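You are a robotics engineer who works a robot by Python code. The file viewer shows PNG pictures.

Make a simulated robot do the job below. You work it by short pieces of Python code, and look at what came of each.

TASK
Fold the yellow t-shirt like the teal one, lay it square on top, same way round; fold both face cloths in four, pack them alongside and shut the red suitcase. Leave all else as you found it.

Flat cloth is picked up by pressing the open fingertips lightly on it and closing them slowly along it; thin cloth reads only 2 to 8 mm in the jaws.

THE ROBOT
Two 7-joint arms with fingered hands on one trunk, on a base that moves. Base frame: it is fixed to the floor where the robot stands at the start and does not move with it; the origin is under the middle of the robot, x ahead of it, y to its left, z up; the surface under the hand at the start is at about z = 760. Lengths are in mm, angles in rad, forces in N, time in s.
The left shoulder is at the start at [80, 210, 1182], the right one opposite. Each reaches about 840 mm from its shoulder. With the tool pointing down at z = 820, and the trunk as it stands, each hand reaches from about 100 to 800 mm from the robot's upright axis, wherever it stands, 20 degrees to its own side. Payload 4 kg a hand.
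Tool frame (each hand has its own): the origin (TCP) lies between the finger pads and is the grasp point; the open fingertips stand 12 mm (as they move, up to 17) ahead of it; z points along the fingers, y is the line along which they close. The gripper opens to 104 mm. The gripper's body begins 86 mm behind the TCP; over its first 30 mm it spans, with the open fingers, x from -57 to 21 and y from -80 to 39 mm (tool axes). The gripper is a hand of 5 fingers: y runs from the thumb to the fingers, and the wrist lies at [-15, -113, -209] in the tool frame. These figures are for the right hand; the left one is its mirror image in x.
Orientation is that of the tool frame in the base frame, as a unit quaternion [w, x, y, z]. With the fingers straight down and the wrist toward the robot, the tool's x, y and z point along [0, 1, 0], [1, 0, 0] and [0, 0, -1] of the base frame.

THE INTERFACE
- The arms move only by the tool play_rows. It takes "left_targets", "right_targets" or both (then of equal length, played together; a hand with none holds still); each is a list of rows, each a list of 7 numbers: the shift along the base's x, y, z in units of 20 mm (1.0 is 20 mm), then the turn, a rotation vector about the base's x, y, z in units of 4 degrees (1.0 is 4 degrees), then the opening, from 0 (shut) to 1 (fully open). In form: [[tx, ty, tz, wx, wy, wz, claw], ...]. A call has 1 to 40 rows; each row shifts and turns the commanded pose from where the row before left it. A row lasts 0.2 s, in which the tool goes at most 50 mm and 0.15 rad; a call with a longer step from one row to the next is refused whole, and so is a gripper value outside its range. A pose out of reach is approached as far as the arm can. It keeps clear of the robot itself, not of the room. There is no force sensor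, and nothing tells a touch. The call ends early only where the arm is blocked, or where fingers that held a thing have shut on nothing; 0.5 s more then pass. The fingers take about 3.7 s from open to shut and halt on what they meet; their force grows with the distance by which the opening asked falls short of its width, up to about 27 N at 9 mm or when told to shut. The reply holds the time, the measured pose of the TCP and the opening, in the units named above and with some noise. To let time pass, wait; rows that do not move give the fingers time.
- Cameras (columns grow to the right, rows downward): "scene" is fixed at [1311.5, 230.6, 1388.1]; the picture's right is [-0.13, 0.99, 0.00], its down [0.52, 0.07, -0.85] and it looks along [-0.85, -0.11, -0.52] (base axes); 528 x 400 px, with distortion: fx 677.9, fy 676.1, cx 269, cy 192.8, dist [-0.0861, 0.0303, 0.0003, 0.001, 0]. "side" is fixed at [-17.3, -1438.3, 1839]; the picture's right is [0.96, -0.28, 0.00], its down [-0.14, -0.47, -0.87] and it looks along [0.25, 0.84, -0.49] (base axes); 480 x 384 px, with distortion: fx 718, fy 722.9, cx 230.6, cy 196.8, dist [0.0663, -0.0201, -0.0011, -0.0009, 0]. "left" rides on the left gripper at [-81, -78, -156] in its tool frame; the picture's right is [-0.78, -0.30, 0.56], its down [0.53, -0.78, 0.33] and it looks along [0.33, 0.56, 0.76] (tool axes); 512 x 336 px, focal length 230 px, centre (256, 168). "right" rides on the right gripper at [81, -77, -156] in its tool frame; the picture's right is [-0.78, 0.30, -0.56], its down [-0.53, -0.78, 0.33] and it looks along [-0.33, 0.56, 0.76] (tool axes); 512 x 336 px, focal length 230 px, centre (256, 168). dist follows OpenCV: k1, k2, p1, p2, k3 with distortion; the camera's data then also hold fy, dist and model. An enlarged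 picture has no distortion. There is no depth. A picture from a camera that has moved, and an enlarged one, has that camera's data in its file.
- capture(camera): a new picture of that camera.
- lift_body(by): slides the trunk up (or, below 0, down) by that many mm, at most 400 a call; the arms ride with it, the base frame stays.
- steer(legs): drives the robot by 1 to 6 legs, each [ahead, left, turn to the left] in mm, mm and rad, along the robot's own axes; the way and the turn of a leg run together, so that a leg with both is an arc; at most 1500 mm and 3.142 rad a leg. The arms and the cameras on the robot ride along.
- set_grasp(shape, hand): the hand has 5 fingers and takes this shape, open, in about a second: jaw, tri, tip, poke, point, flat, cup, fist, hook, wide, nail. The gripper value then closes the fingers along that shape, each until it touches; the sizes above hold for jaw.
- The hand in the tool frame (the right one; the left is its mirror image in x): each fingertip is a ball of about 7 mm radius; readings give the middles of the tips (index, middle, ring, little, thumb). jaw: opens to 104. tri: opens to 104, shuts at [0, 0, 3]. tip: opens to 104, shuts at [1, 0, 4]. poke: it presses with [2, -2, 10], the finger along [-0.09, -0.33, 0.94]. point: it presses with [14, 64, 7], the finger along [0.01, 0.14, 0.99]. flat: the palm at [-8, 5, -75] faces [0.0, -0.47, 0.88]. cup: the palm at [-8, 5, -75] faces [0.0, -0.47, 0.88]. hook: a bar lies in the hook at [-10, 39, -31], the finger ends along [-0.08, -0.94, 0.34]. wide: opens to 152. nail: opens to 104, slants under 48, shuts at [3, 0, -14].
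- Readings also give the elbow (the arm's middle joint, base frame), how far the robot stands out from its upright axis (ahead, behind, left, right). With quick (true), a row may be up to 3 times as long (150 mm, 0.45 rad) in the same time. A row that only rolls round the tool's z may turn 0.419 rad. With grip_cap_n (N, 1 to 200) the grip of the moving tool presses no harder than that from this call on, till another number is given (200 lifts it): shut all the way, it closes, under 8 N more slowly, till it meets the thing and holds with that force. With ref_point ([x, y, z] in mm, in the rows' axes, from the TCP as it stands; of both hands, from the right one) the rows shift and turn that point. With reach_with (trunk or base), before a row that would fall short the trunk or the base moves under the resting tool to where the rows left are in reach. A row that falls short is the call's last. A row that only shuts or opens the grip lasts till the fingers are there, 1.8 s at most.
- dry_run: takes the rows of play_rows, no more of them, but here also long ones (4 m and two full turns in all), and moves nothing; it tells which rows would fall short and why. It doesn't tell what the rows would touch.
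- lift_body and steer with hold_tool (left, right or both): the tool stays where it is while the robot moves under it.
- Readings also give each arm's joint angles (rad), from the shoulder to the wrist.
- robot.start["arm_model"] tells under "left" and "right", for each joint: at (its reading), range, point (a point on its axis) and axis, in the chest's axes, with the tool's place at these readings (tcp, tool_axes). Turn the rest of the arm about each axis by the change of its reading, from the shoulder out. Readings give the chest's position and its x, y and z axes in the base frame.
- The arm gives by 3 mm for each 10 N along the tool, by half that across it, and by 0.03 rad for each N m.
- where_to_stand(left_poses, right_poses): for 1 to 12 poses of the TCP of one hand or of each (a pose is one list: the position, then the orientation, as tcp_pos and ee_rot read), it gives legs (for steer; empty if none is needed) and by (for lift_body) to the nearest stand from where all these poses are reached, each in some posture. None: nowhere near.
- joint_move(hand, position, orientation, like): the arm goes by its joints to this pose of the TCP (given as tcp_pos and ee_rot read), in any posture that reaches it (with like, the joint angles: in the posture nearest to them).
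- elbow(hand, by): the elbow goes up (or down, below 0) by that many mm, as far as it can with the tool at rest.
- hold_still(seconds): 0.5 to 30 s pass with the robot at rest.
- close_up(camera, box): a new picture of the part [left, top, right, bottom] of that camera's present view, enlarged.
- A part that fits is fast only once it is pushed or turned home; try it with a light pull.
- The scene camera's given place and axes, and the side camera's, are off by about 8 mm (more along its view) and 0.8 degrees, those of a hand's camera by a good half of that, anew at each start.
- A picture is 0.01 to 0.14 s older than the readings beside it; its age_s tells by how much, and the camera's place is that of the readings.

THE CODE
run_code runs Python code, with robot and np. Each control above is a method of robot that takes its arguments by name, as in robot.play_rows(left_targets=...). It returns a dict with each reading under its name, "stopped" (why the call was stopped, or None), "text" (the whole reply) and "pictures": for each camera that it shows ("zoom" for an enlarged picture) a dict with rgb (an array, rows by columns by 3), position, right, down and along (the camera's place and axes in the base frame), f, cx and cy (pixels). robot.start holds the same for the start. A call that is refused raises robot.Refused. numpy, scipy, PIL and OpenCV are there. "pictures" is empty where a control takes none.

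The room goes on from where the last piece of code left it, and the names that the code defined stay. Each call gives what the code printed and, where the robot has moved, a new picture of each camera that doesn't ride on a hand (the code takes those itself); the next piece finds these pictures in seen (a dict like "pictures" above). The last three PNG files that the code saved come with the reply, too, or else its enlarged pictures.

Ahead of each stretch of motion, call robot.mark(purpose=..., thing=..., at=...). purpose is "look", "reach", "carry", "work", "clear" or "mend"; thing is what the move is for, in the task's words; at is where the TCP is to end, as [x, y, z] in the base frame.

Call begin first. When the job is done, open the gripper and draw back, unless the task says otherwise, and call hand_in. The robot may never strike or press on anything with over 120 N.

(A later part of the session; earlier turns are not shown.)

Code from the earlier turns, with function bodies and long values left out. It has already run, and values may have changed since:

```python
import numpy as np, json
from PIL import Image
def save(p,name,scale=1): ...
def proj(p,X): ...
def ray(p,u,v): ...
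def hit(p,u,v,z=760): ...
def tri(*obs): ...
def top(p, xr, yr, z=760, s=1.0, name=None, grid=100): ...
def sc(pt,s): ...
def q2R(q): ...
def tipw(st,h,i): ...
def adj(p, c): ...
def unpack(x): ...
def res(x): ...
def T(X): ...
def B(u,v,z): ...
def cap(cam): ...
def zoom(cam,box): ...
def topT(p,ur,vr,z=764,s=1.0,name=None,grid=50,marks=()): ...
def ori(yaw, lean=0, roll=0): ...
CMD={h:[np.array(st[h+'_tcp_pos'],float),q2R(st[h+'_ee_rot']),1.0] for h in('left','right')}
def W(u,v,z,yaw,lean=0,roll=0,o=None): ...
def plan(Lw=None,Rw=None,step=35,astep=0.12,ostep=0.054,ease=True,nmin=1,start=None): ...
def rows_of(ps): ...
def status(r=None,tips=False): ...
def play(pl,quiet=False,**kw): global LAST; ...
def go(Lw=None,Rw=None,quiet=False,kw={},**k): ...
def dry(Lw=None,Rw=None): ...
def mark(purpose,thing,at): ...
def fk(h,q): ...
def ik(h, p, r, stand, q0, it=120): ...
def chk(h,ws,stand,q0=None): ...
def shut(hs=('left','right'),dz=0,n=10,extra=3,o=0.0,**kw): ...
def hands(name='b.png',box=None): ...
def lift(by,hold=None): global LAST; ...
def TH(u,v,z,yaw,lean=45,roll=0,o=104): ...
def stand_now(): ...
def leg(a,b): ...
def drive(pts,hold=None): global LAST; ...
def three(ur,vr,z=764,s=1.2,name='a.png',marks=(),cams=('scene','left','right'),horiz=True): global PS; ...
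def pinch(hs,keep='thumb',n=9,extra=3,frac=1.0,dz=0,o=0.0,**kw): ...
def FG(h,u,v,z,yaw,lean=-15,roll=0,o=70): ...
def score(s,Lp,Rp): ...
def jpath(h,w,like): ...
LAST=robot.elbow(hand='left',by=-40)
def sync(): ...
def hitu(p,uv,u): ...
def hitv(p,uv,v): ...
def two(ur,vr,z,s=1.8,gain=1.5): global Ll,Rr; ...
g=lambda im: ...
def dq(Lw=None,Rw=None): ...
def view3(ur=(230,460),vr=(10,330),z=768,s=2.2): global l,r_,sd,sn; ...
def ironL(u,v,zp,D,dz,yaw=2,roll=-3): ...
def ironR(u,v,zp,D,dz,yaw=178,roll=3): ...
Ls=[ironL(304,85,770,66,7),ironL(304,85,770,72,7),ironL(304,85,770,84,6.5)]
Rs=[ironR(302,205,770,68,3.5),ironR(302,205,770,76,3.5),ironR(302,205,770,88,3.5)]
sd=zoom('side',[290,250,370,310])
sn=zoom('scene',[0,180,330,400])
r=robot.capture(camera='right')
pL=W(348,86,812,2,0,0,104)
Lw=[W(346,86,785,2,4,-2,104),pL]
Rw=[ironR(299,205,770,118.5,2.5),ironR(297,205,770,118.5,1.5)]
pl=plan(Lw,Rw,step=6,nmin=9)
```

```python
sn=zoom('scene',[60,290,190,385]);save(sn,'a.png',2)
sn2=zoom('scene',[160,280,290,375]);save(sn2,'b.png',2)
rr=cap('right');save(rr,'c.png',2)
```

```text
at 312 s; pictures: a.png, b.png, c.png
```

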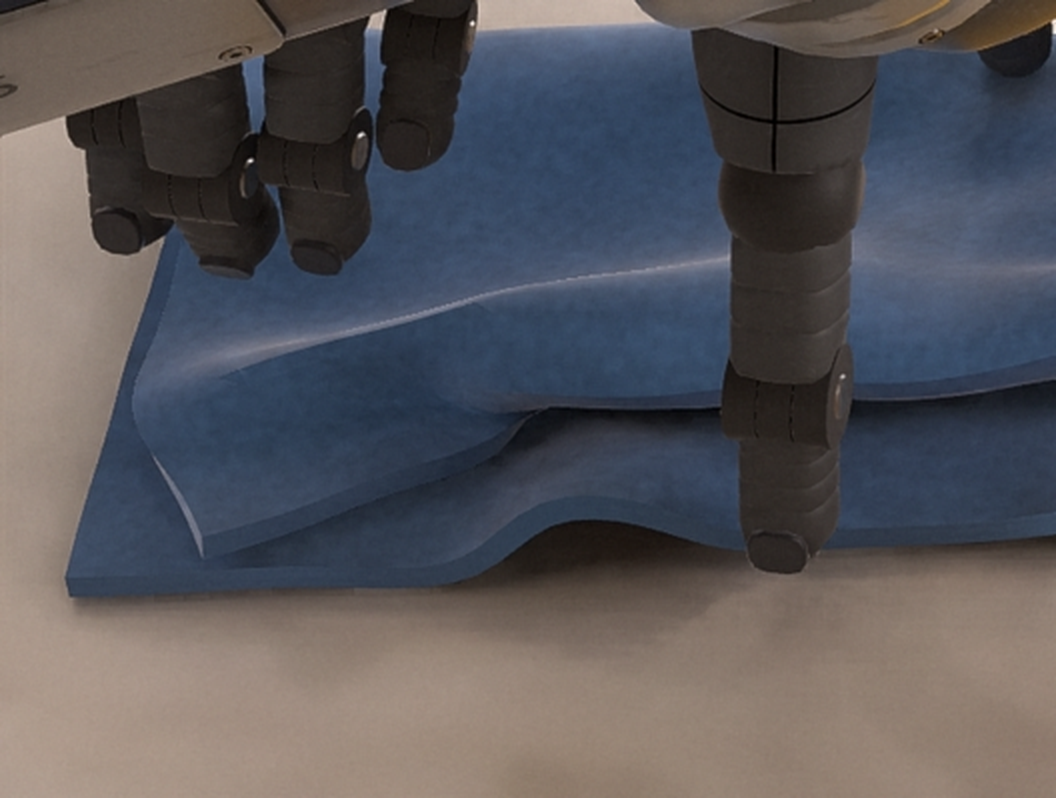

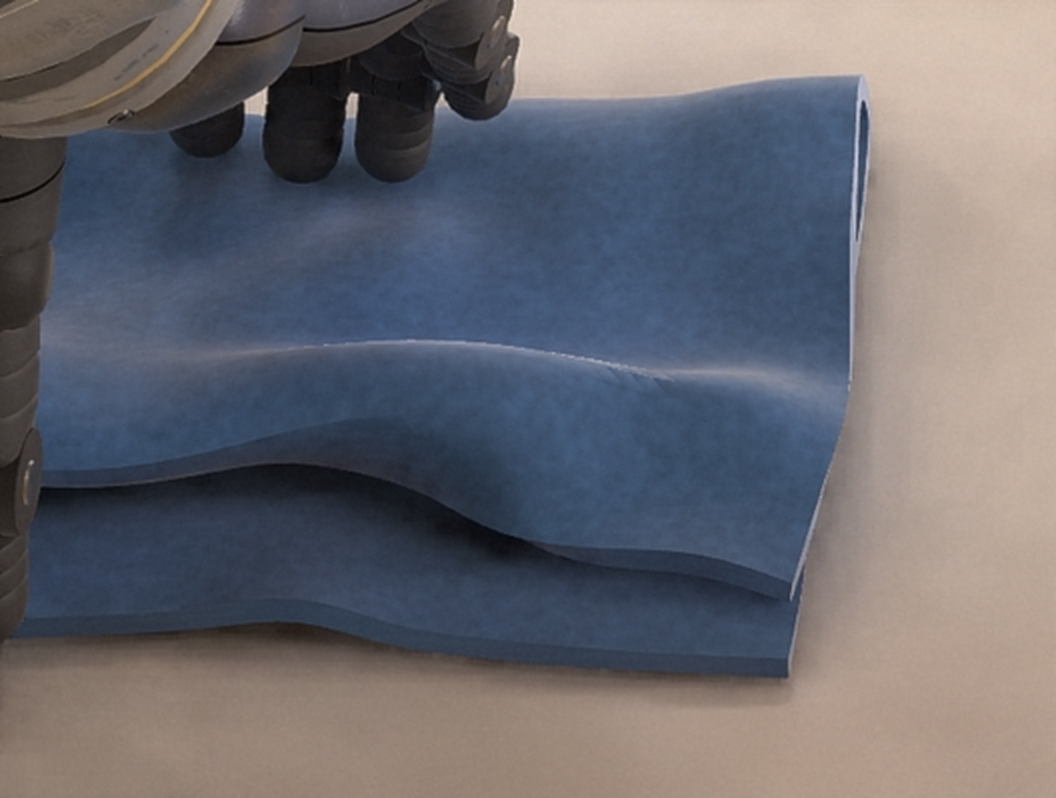

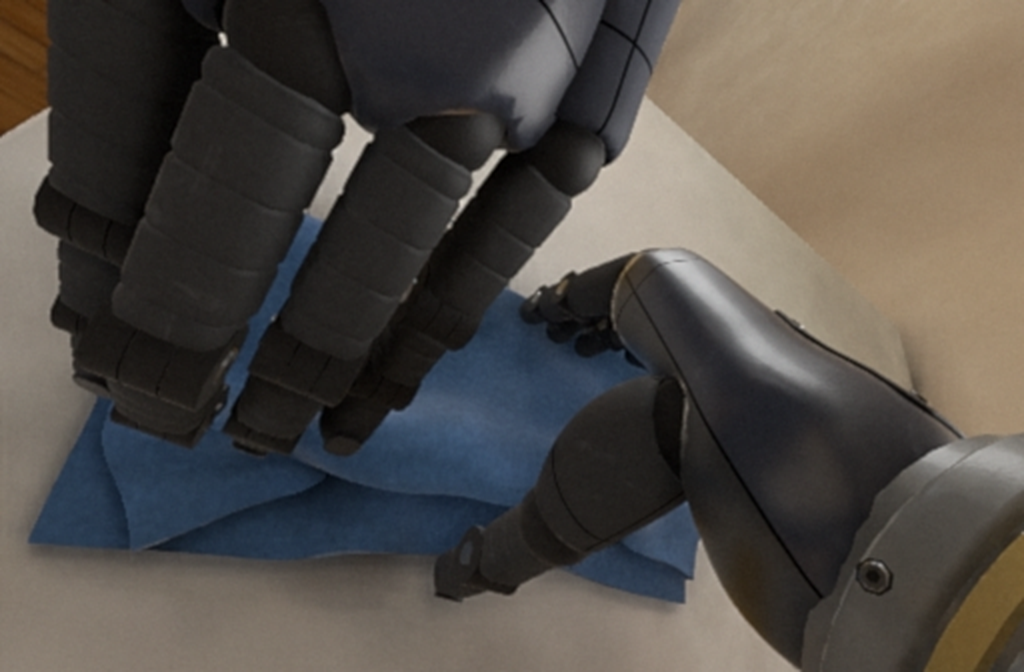

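```python
print(stand_now())
print('pinch');q=chk('right',[W(356,192,815,140),W(355,187,800,103),W(355,187,773,103),W(365,190,900,100),W(500,200,920,95),W(700,230,920,90)],(463,-270,90,1170))
for st in [(550,-196,90,1170),(550,-196,90,1120),(600,-196,100,1140),(600,-196,110,1140),(650,-200,90,1140),(463,-270,90,1100)]:
    print(st);chk('right',[W(800,250,920,90),W(800,390,870,90,-10),W(800,440,810,90,-20),W(800,490,800,90,-20),W(800,490,800,90,-30),W(800,510,800,90,-10)],st,q)
print(robot.start['arm_model']['right'])
```

```text
[ 463.2        -270.1          89.96964102]
pinch
  right [356. 192. 815.] err 0 0 lim 0.66 q [-0.48  0.48 -0.17  1.47  0.21 -1.32 -0.2 ] elbow [620. -83. 895.]
  right [355. 187. 800.] err 0 0 lim 0.68 q [-0.68  0.45 -0.17  1.45 -0.29 -1.37  0.6 ] elbow [ 605. -101.  892.]
  right [355. 187. 773.] err 0 0 lim 0.64 q [-0.68  0.42 -0.17  1.4  -0.3  -1.29  0.63] elbow [ 610. -108.  889.]
  right [365. 190. 900.] err 0 0 lim 0.81 q [-0.88  0.62  0.12  1.59 -0.41 -1.63  0.43] elbow [550. -92. 915.]
  right [500. 200. 920.] err 0 0 lim 0.83 q [-1.    0.59  0.64  1.88 -0.48 -1.67  0.02] elbow [ 539. -119.  912.]
  right [700. 230. 920.] err 0 0 lim 0.80 q [-0.75  0.92  1.22  1.91 -0.51 -1.6  -0.77] elbow [500. -34. 983.]
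(550, -196, 90, 1170)
  right [800. 250. 920.] err 0 0 lim 0.72 q [-0.86  1.31  1.6   2.1  -0.72 -1.45 -1.23] elbow [ 528.   55. 1094.]
  right [800. 390. 870.] err 0 0 lim 0.61 q [-0.56  1.32  1.53  1.35 -0.97 -1.23 -0.85] elbow [ 589.  117. 1096.]
  right [800. 440. 810.] err 0 0 lim 0.58 q [-0.29  1.27  1.46  0.77 -1.14 -1.17 -0.52] elbow [ 659.  150. 1081.]
  right [800. 490. 800.] err 0 0 lim 0.84 q [-0.02  1.31  1.35  0.23 -1.23 -1.08 -0.23] elbow [ 735.  170. 1090.]
  right [800. 490. 800.] err 145 23 lim 0.98 q [ 0.25  1.42  1.21  0.06 -1.29 -1.18  0.08] elbow [ 816.  172. 1117.]
  right [800. 510. 800.] err 0 0 lim 0.65 q [-0.14  1.26  1.36  0.47 -1.06 -0.95 -0.4 ] elbow [ 702.  160. 1074.]
(550, -196, 90, 1120)
  right [800. 250. 920.] err 0 0 lim 0.71 q [-0.85  1.56  1.53  2.11 -0.97 -1.42 -1.3 ] elbow [ 523.   66. 1116.]
  right [800. 390. 870.] err 0 0 lim 0.63 q [-0.57  1.47  1.54  1.38 -1.12 -1.26 -0.87] elbow [ 584.  123. 1091.]
  right [800. 440. 810.] err 0 0 lim 0.62 q [-0.32  1.38  1.49  0.84 -1.22 -1.25 -0.55] elbow [ 649.  155. 1062.]
  right [800. 490. 800.] err 0 0 lim 0.73 q [-0.09  1.38  1.38  0.37 -1.24 -1.18 -0.3 ] elbow [ 714.  173. 1061.]
  right [800. 490. 800.] err 115 19 lim 0.98 q [ 0.22  1.48  1.24  0.06 -1.28 -1.27  0.04] elbow [ 808.  177. 1087.]
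  right [800. 510. 800.] err 0 0 lim 0.57 q [-0.19  1.33  1.36  0.58 -1.08 -1.05 -0.44] elbow [ 687.  163. 1046.]
(600, -196, 100, 1140)
  right [800. 250. 920.] err 0 0 lim 0.76 q [-0.86  1.47  1.58  2.26 -0.88 -1.41 -1.25] elbow [ 527.   52. 1112.]
  right [800. 390. 870.] err 0 0 lim 0.62 q [-0.55  1.43  1.59  1.55 -1.07 -1.24 -0.89] elbow [ 581.  126. 1100.]
  right [800. 440. 810.] err 0 0 lim 0.61 q [-0.32  1.33  1.54  1.06 -1.18 -1.23 -0.6 ] elbow [ 638.  163. 1068.]
  right [800. 490. 800.] err 0 0 lim 0.59 q [-0.15  1.32  1.45  0.71 -1.2  -1.19 -0.42] elbow [ 684.  186. 1063.]
  right [800. 490. 800.] err 0 0 lim 0.81 q [ 0.07  1.37  1.39  0.28 -1.32 -1.31 -0.18] elbow [ 744.  207. 1076.]
  right [800. 510. 800.] err 0 0 lim 0.55 q [-0.22  1.26  1.42  0.85 -1.02 -1.06 -0.52] elbow [ 668.  173. 1047.]
(600, -196, 110, 1140)
  right [800. 250. 920.] err 0 0 lim 0.83 q [-0.6   1.56  1.63  2.36 -0.88 -1.44 -1.46] elbow [ 516.  107. 1138.]
  right [800. 390. 870.] err 0 0 lim 0.63 q [-0.38  1.45  1.63  1.68 -1.05 -1.27 -1.03] elbow [ 558.  158. 1106.]
  right [800. 440. 810.] err 0 0 lim 0.62 q [-0.18  1.33  1.59  1.23 -1.15 -1.25 -0.75] elbow [ 606.  190. 1070.]
  right [800. 490. 800.] err 0 0 lim 0.61 q [-0.04  1.31  1.51  0.93 -1.16 -1.21 -0.58] elbow [ 643.  210. 1062.]
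  right [800. 490. 800.] err 0 0 lim 0.67 q [ 0.11  1.34  1.46  0.63 -1.3  -1.34 -0.4 ] elbow [ 684.  228. 1070.]
  right [800. 510. 800.] err 0 0 lim 0.57 q [-0.1   1.25  1.47  1.04 -0.95 -1.11 -0.67] elbow [ 632.  197. 1043.]
(650, -200, 90, 1140)
  right [800. 250. 920.] err 0 0 lim 0.68 q [-1.22  1.28  1.45  2.1  -0.9  -1.37 -0.83] elbow [ 585.  -41. 1054.]
  right [800. 390. 870.] err 0 0 lim 0.63 q [-0.78  1.33  1.43  1.36 -1.05 -1.25 -0.58] elbow [ 643.   70. 1065.]
  right [800. 440. 810.] err 0 0 lim 0.61 q [-0.49  1.31  1.41  0.8  -1.18 -1.22 -0.32] elbow [ 708.  124. 1060.]
  right [800. 490. 800.] err 0 0 lim 0.81 q [-0.22  1.35  1.33  0.28 -1.27 -1.13 -0.06] elbow [ 779.  159. 1072.]
  right [800. 490. 800.] err 137 22 lim 0.98 q [ 0.08  1.46  1.22  0.06 -1.3  -1.23  0.24] elbow [ 867.  176. 1101.]
  right [800. 510. 800.] err 0 0 lim 0.62 q [-0.33  1.29  1.32  0.51 -1.13 -0.99 -0.19] elbow [ 748.  143. 1054.]
(463, -270, 90, 1100)
  right [800. 250. 920.] err 0 0 lim 0.73 q [-0.46  1.59  1.48  1.73 -0.99 -1.46 -1.28] elbow [ 524.   68. 1103.]
  right [800. 390. 870.] err 0 0 lim 0.63 q [-0.16  1.5   1.44  0.88 -1.12 -1.27 -0.75] elbow [ 606.  100. 1077.]
  right [800. 440. 810.] err 96 15 lim 0.98 q [ 0.33  1.51  1.25  0.06 -1.22 -1.15 -0.15] elbow [ 752.   97. 1076.]
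  right [800. 490. 800.] err 236 35 lim 0.98 q [ 0.47  1.58  1.18  0.06 -1.24 -1.07  0.05] elbow [ 793.   84. 1094.]
  right [800. 490. 800.] err 307 49 lim 0.98 q [ 0.56  1.64  1.15  0.06 -1.24 -1.2   0.17] elbow [ 818.   71. 1114.]
  right [800. 510. 800.] err 200 27 lim 0.98 q [ 0.41  1.54  1.14  0.06 -1.17 -0.9  -0.04] elbow [ 777.   90. 1082.]
{'at': [-0.34383, 0.65834, -0.14137, 1.71566, -0.20159, -1.78146, 0.38013], 'range': [[-1.8675, 1.8675], [-1.15192, 2.16421], [-2.56563, 2.56563], [0.03491, 2.56563], [-2.86234, 2.86234], [-2.00713, 2.00713], [-3.00197, 3.00197]], 'point': [[77.6, -211.2, 70.0], [77.7, -211.1, 0.0], [129.7, -192.5, -71.0], [237.2, -156.9, -249.0], [281.2, -127.4, -166.5], [403.2, -53.6, -20.6], [445.4, -53.6, -76.4]], 'axis': [[0.002, 0.001, -1.0], [0.3371, -0.9415, -0.0002], [0.5776, 0.207, -0.7896], [0.4385, -0.8946, 0.0862], [0.5979, 0.362, 0.7151], [0.2954, -0.9289, 0.2233], [0.6037, 0.0003, -0.7972]], 'slides': [False, False, False, False, False, False, False], 'tcp': [517.1, -38.5, -229.5], 'tool_axes': [[0.0005, 1.0, 0.0007], [1.0, -0.0005, 0.0023], [0.0023, 0.0007, -1.0]]}
at 312 s; pictures: none, as the robot has not moved
```

```python
Lw=[W(310,86,835,8),W(220,88,870,25),W(160,90,880,38),W(150,90,880,40)]
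Rw=[W(356,196,800,176,0,0,104),W(356,193,818,150,0,0,85),W(355,188,812,112,0,1,64),W(355,187,795,103,0,2,60)]
if dq(Lw,Rw):
    mark('reach','blue face cloth',B(355,187,773))
    go(Lw,Rw,step=35)
    sn=zoom('scene',[0,180,330,400]);save(sn,'b.png',2)
    rr=cap('right');ll=cap('left')
    Image.fromarray(np.hstack([topT(p,(230,480),(20,350),s=2.0,z=768,marks=[(355,187)]) for p in(sn,rr,ll)])).save('a.png')
```

```text
every row is in reach
left T [148.7  91.3 879.4] err [-1.1  1.4 -0.6] ang 0.4 w 96.2 elbowT [  36.8 -245.6  967. ] q [ 1.74  0.84 -1.39  1.94  1.39 -1.51 -0.8 ]
right T [354.9 188.1 796.2] err [-0.   1.1  1.2] ang 0.2 w 60.0 elbowT [ 608.7 -105.2  890. ] q [-0.66  0.43 -0.17  1.48 -0.26 -1.35  0.59]
t 317.9 stopped None base [720.7, -457.6, 1.483] chest [716.5, -455.6, 1170.7]
at 320 s; pictures: scene, side, b.png, a.png
```

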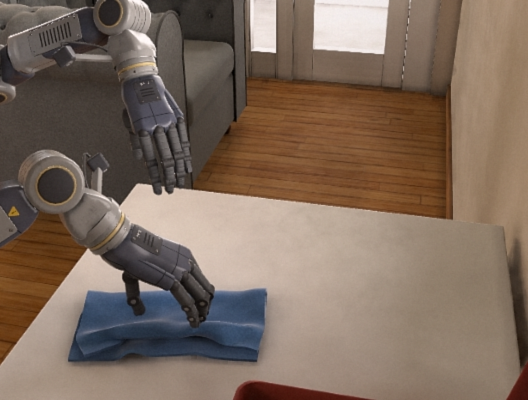

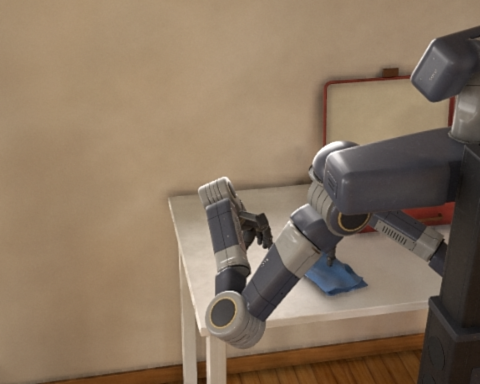

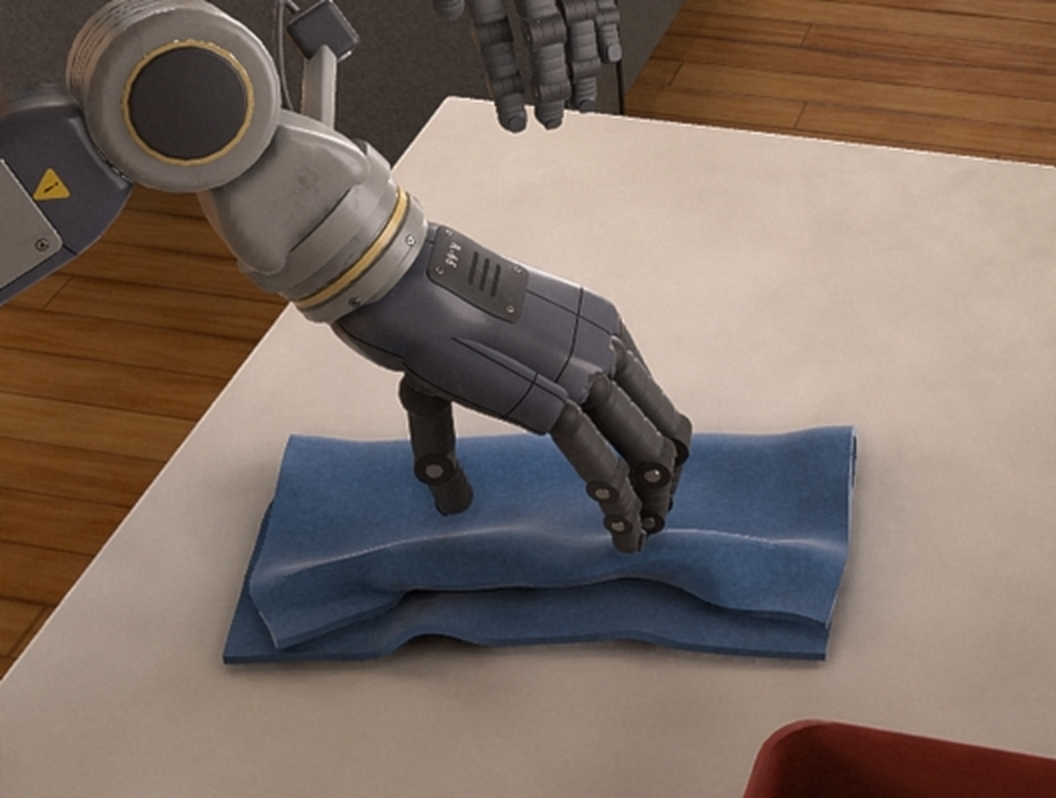

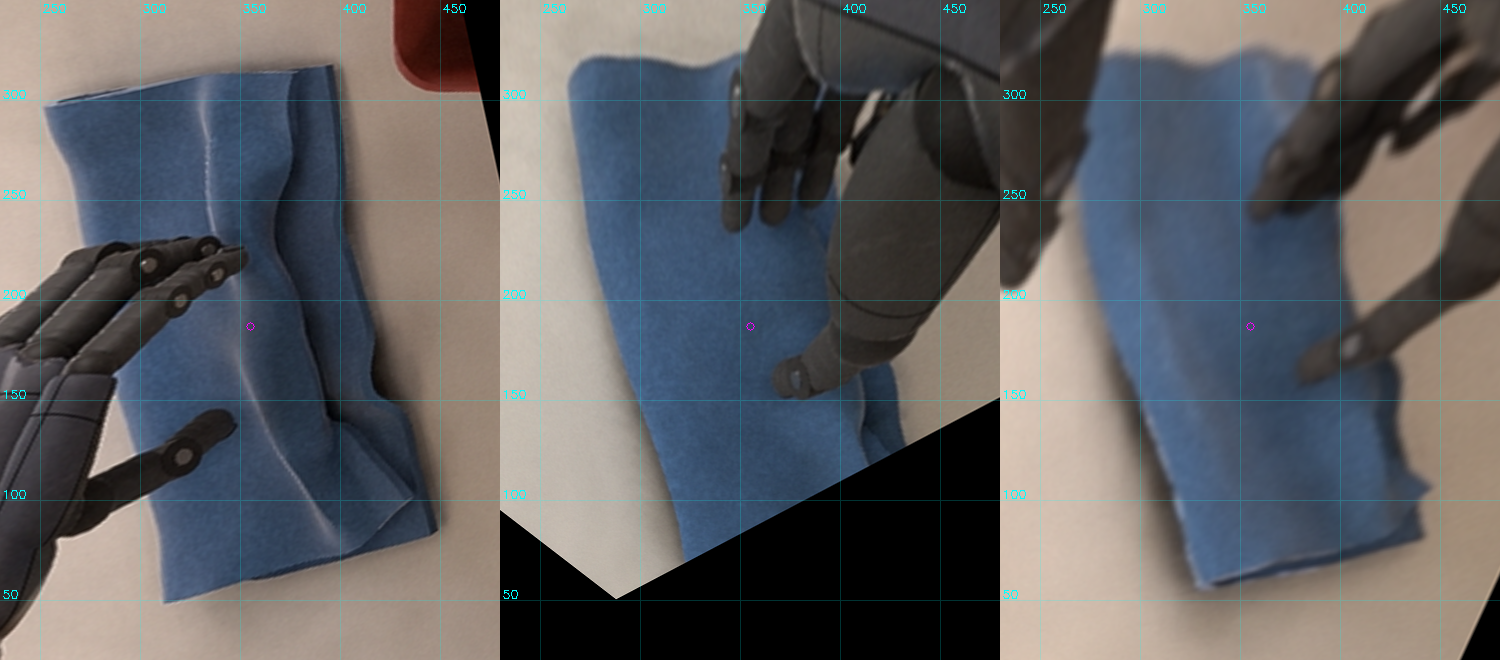

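```python
mark('work','blue face cloth',B(352,187,773.5))
go(None,[W(352,187,773.5,103,1,2,60)],step=10)
status(tips=True)
pinch(['right'],keep=None,n=12,extra=4)
status(tips=True)
sn=zoom('scene',[0,180,330,400]);save(sn,'b.png',2)
sd=zoom('side',[280,230,400,320]);save(sd,'a.png',2)
```

```text
left T [149.2  91.  879.4] err [-0.7  1.1 -0.6] ang 0.4 w 96.2 elbowT [  36.8 -245.6  967. ] q [ 1.74  0.84 -1.39  1.94  1.39 -1.51 -0.8 ]
right T [352.  188.4 778. ] err [0.2 1.4 4.5] ang 0.1 w 60.2 elbowT [ 613.3 -111.8  887. ] q [-0.66  0.4  -0.17  1.44 -0.28 -1.27  0.62]
t 322.1 stopped None base [720.7, -457.6, 1.483] chest [716.8, -456.3, 1170.7]
left T [149.2  91.  879.4] err [-0.7  1.1 -0.6] ang 0.4 w 96.2 elbowT [  36.8 -245.6  967. ] q [ 1.74  0.84 -1.39  1.94  1.39 -1.51 -0.8 ]
   tips [[-6.0, 58.4, 3.1], [10.9, 58.9, 3.7], [28.0, 59.9, -0.1], [43.5, 57.3, -19.8], [0.0, -60.3, 0.6]] z [869.4, 868.8, 872.5, 892.2, 871.7]
right T [352.  188.4 778. ] err [0.2 1.4 4.5] ang 0.1 w 60.2 elbowT [ 613.3 -111.8  887. ] q [-0.66  0.4  -0.17  1.44 -0.28 -1.27  0.62]
   tips [[6.2, 37.2, 4.1], [-11.1, 36.9, 3.3], [-27.7, 38.1, 0.4], [-42.5, 40.6, -12.0], [-1.4, -38.2, 2.9]] z [767.8, 768.0, 770.3, 782.3, 767.3]
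t 322.1 stopped None base [720.7, -457.6, 1.483] chest [716.8, -456.3, 1170.7]
left T [149.   91.1 879.4] err [-0.9  1.2 -0.6] ang 0.4 w 96.2 elbowT [  36.8 -245.6  967. ] q [ 1.74  0.84 -1.39  1.94  1.39 -1.51 -0.8 ]
   tips [[-6.0, 58.4, 3.1], [10.9, 58.9, 3.7], [28.0, 59.9, -0.1], [43.5, 57.3, -19.8], [0.0, -60.3, 0.6]] z [869.4, 868.8, 872.5, 892.2, 871.7]
right T [350.8 188.9 779.1] err [-1.   2.   5.6] ang 0.4 w 11.0 elbowT [ 613.3 -111.8  887. ] q [-0.66  0.4  -0.17  1.45 -0.28 -1.26  0.62]
   tips [[8.9, 15.0, 4.7], [-11.7, 13.7, 4.3], [-27.3, 11.5, 1.0], [-42.7, 10.4, -11.7], [3.1, -5.1, -0.2]] z [768.1, 767.7, 770.3, 782.4, 772.3]
t 326.9 stopped None base [720.7, -457.6, 1.483] chest [716.5, -456.1, 1170.7]
at 329 s; pictures: scene, side, b.png, a.png
```

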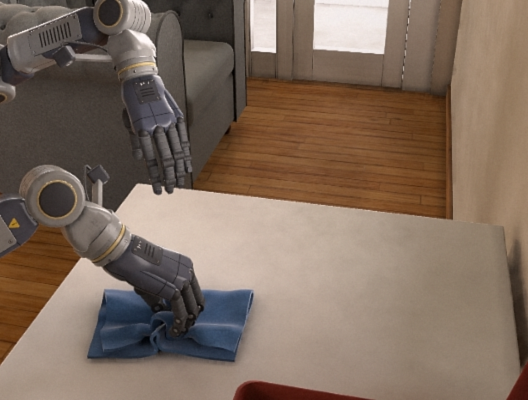

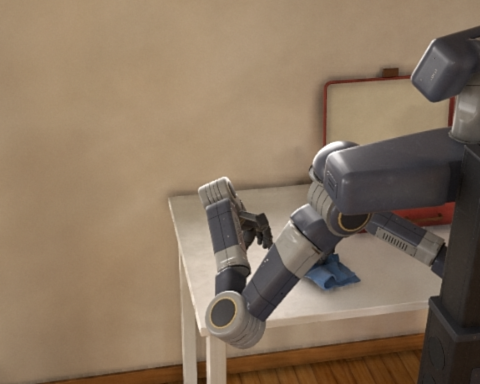

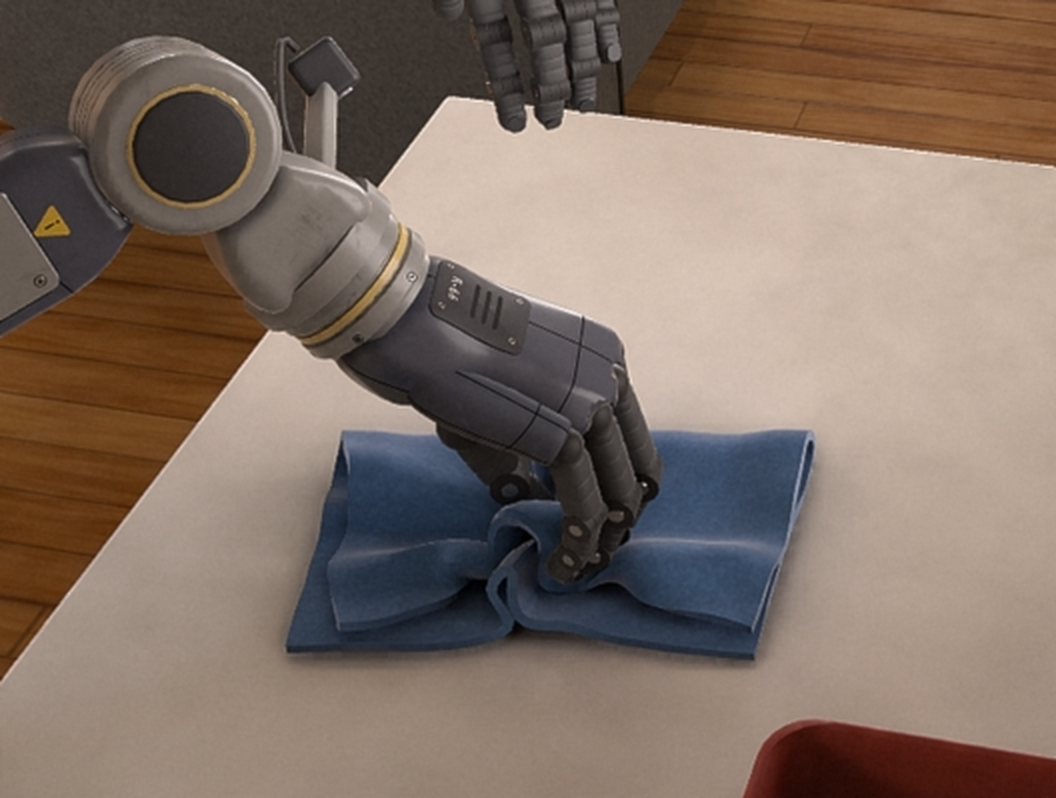

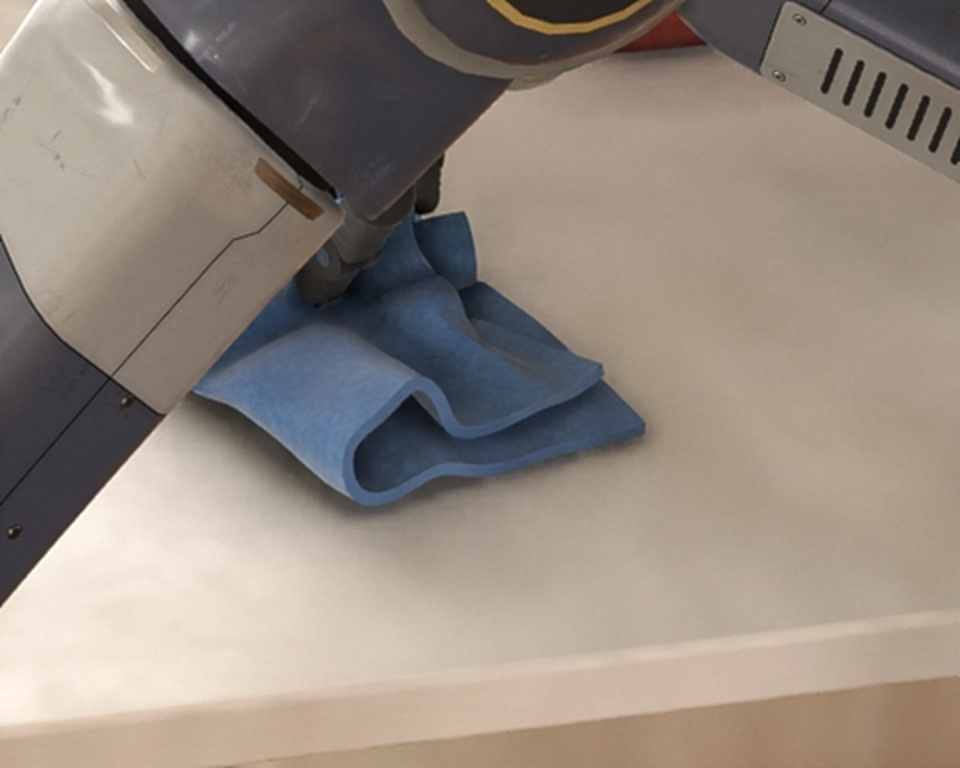

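```python
mark('carry','blue face cloth',B(365,190,905))
go(None,[W(352,187,800,103,1,2),W(365,190,905,98,0,0)],step=20)
sn=zoom('scene',[0,150,330,400]);save(sn,'b.png',2)
sd=zoom('side',[280,200,430,320]);save(sd,'a.png',2)
ll=cap('left');rr=cap('right');Image.fromarray(np.vstack([ll['rgb'],rr['rgb']])).resize((896,1176),Image.LANCZOS).save('c.png')
```

```text
left T [148.9  91.2 879.4] err [-0.9  1.3 -0.6] ang 0.4 w 96.2 elbowT [  36.8 -245.6  967. ] q [ 1.74  0.84 -1.39  1.94  1.39 -1.51 -0.8 ]
right T [365.2 190.9 907.2] err [0.3 0.9 2.2] ang 0.3 w 9.8 elbowT [571.8 -62.3 918. ] q [-0.68  0.64 -0.16  1.61 -0.3  -1.71  0.56]
t 331.5 stopped None base [720.7, -457.6, 1.483] chest [716.5, -455.5, 1170.7]
at 334 s; pictures: scene, side, b.png, a.png, c.png
```

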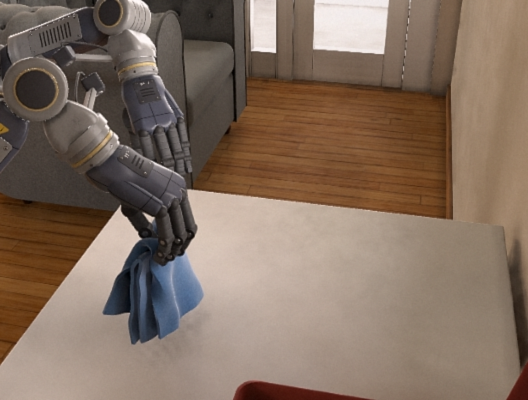

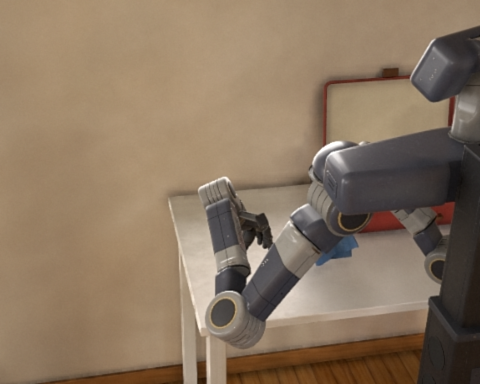

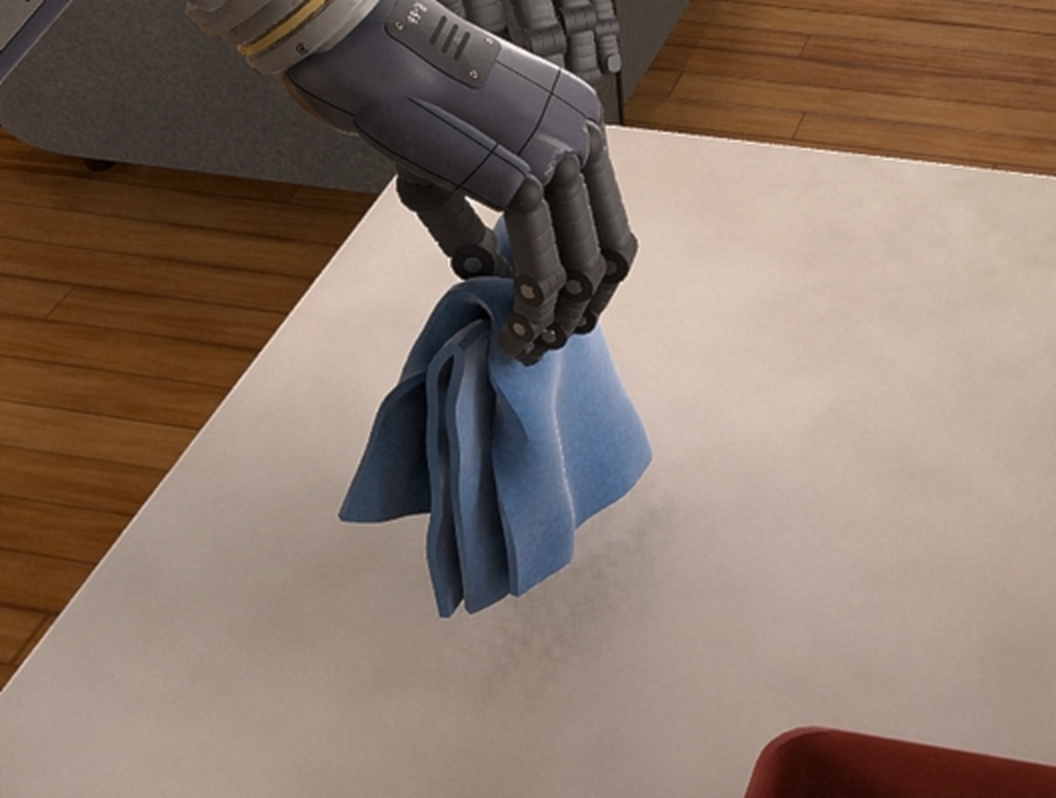

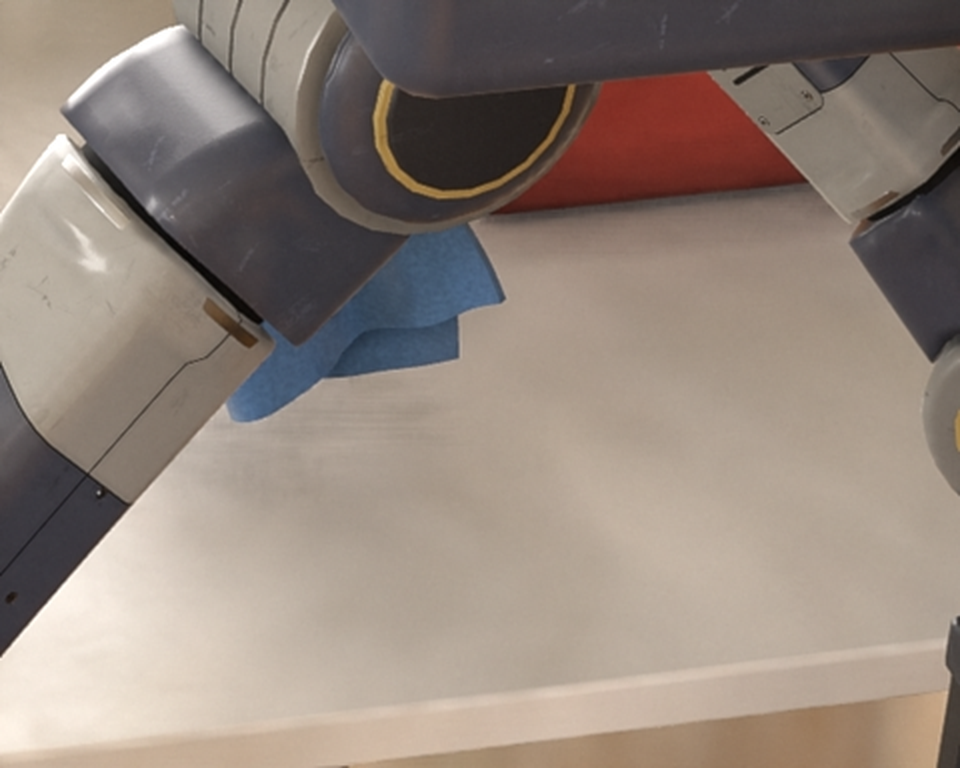

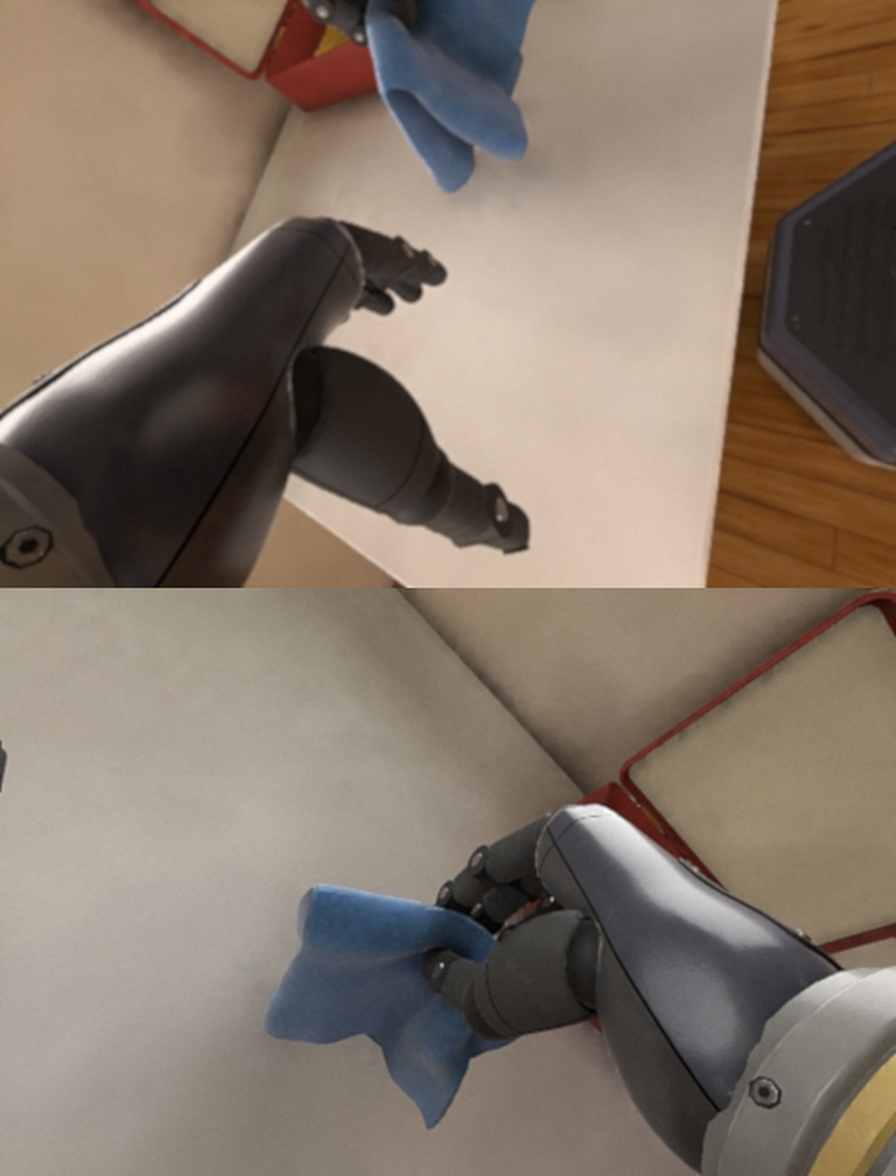

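```python
mark('carry','blue face cloth',B(800,235,925))
drive([(600,-196,105)])
Rw=[W(480,225,925,105),W(680,228,928,95),W(800,240,925,90,-3)]
Rin=[W(800,330,905,90,-8),W(800,395,865,90,-14),W(800,440,815,90,-20),W(800,490,800,90,-25)]
if dq(None,Rw+Rin):
    go(None,Rw,step=40)
    rr=cap('right');save(rr,'b.png',2)
    Image.fromarray(np.hstack([topT(rr,(620,960),(260,640),s=1.8,z=z) for z in (765,835)])).save('a.png')
```

```text
[[  55.81 -145.7     0.26]]
stand [ 596.4 -194.6  105. ]
left T [204.3  73.8 879.8] err [ 4.2  1.8 -0.2] ang 0.3 w 96.2 elbowT [ 180.4 -281.2  967. ] q [ 1.74  0.84 -1.39  1.95  1.38 -1.51 -0.79]
right T [387.5 225.5 906.3] err [5.7 0.8 1.3] ang 0.3 w 9.4 elbowT [651.9  32.1 917. ] q [-0.68  0.63 -0.16  1.61 -0.3  -1.71  0.57]
t 337.0 stopped None base [859.9, -394.0, 1.746] chest [859.0, -393.9, 1170.7]
every row is in reach
left T [203.9  73.1 879.8] err [ 3.8  1.1 -0.2] ang 0.2 w 96.2 elbowT [ 181.4 -281.1  967. ] q [ 1.74  0.84 -1.39  1.94  1.38 -1.51 -0.79]
right T [804.5 241.7 926.3] err [4.7 1.3 1.3] ang 0.5 w 7.0 elbowT [762.6   5.6 879. ] q [ 0.12  0.31  0.37  2.29  0.03 -2.   -0.22]
t 341.4 stopped None base [860.1, -394.0, 1.746] chest [859.4, -394.6, 1170.7]
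at 342 s; pictures: scene, side, b.png, a.png
```

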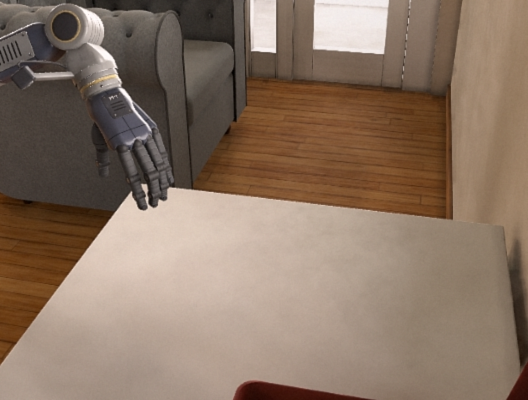

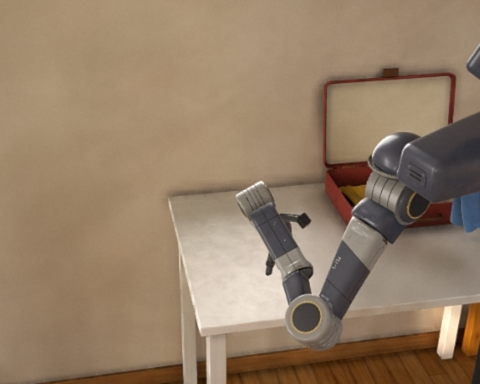

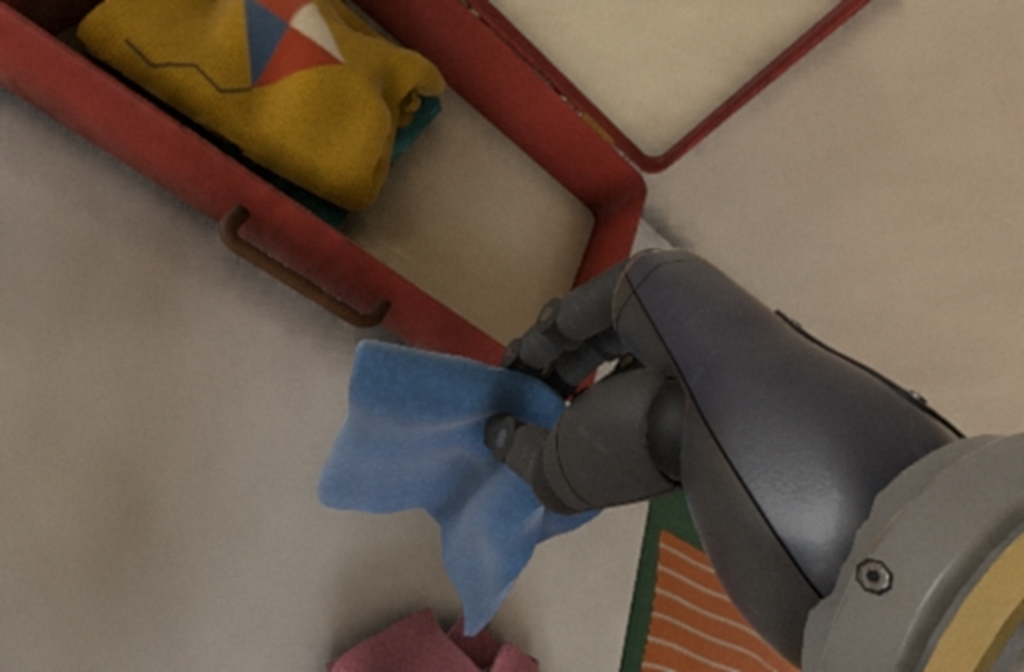

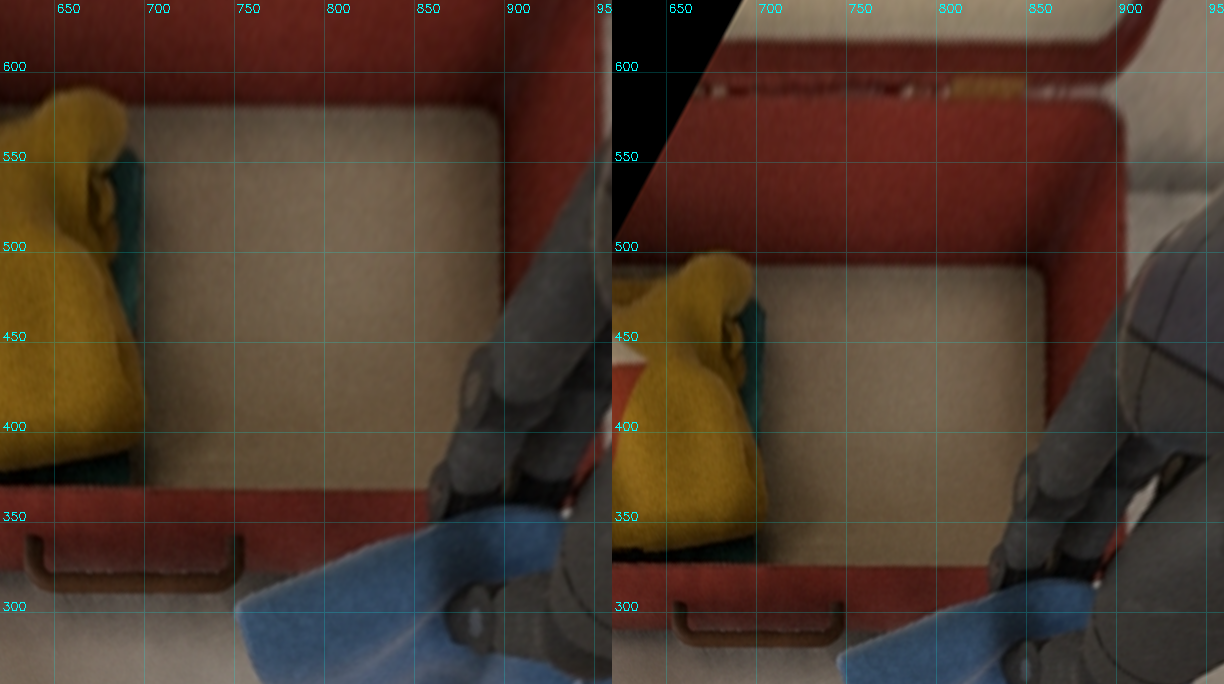

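```python
off={h:np.array(LAST[h+'_tcp_pos'])-CMD[h][0] for h in CMD}
for h in CMD: CMD[h][0]=CMD[h][0]+np.array([off[h][0],off[h][1],0])
Rin=[W(801,300,905,90,-6),W(801,350,888,90,-10),W(801,400,862,90,-15),W(801,438,822,90,-20),W(801,462,803,90,-24),W(801,484,796,90,-27)]
if dq(None,Rin):
    mark('carry','blue face cloth',B(801,484,796))
    go(None,Rin,step=18)
    rr=cap('right');save(rr,'b.png',2)
    sd=zoom('side',[360,130,480,226]);save(sd,'a.png',2)
```

```text
every row is in reach
left T [204.1  73.2 879.9] err [ 0.2  0.1 -0.1] ang 0.2 w 96.2 elbowT [ 181.5 -282.1  967. ] q [ 1.74  0.84 -1.39  1.95  1.38 -1.51 -0.79]
right T [801.3 483.4 796.9] err [ 0.3 -0.6  0.9] ang 0.5 w 6.0 elbowT [ 773.4  181.2 1000. ] q [ 0.25  1.03  0.25  0.61 -0.19 -1.46 -0.13]
t 348.5 stopped None base [860.1, -394.0, 1.746] chest [859.5, -393.5, 1170.7]
at 350 s; pictures: scene, side, b.png, a.png
```

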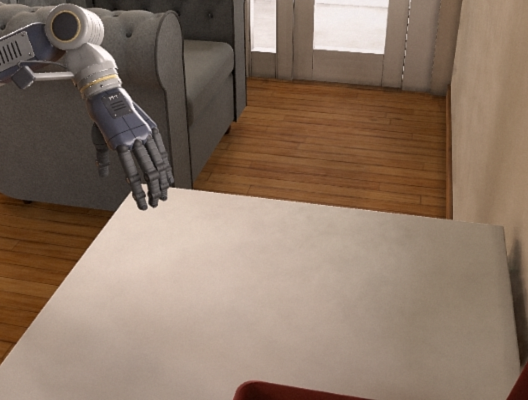

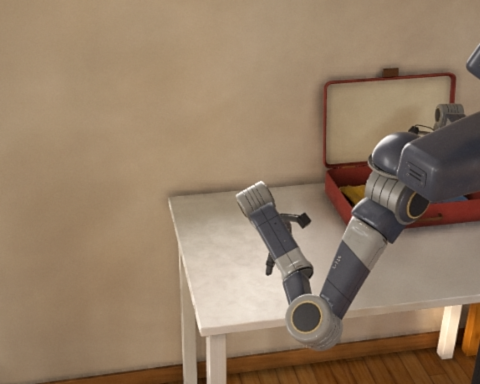

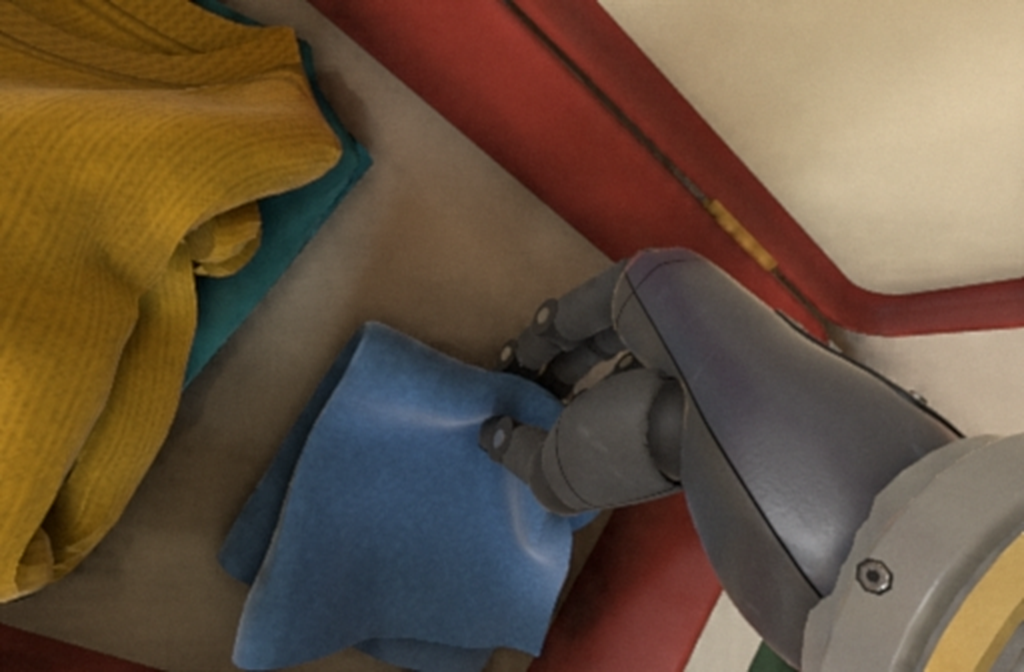

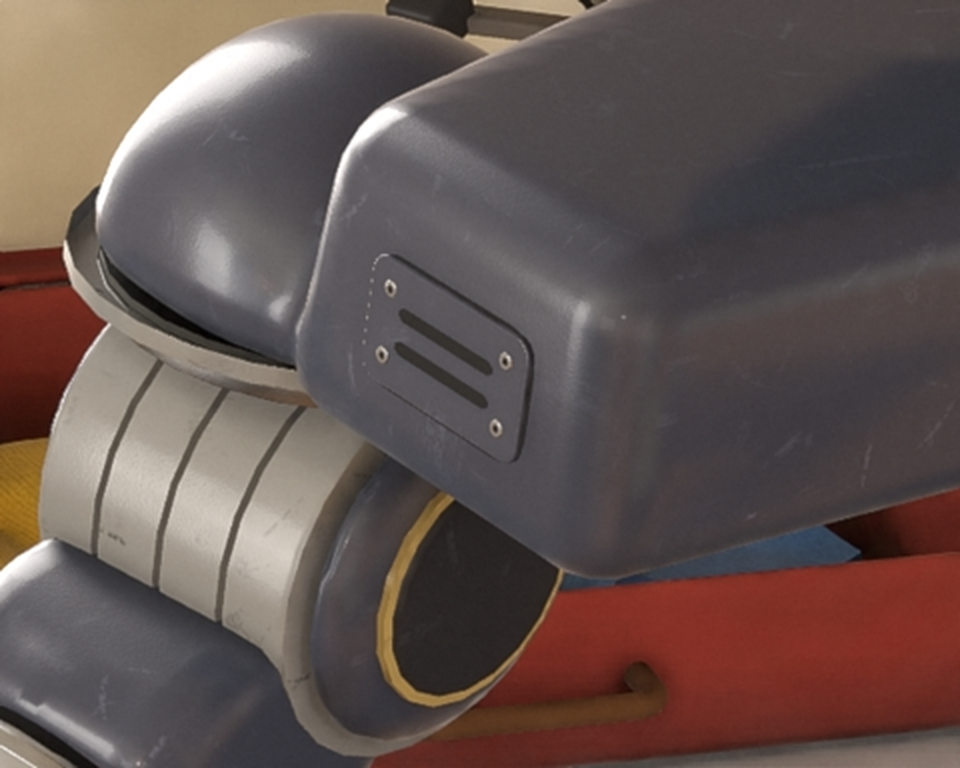

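```python
mark('clear','blue face cloth',B(801,490,880))
Rw=[W(801,484,795,90,-27,0,40),W(801,492,803,90,-20,0,48),W(801,503,835,90,-8,0,50),W(801,490,885,90,-10,0,50)]
if dq(None,Rw):
    go(None,Rw,step=14)
    rr=cap('right');save(rr,'b.png',2)
    Image.fromarray(np.hstack([topT(rr,(680,920),(310,610),s=2.2,z=z) for z in (770,790)])).save('a.png')
    sd=zoom('side',[360,130,480,226]);save(sd,'c.png',2)
```

```text
every row is in reach
left T [204.   73.2 879.9] err [ 0.1  0.1 -0.1] ang 0.2 w 96.2 elbowT [ 181.5 -282.1  967. ] q [ 1.74  0.84 -1.39  1.95  1.38 -1.51 -0.79]
right T [801.  489.7 886.5] err [-0.  -0.3  1.5] ang 0.3 w 49.2 elbowT [761.6 155.1 968. ] q [ 0.19  0.9   0.26  1.14 -0.13 -1.55 -0.18]
t 355.9 stopped None base [860.1, -394.0, 1.746] chest [859.5, -393.7, 1170.7]
at 358 s; pictures: scene, side, b.png, a.png, c.png
```

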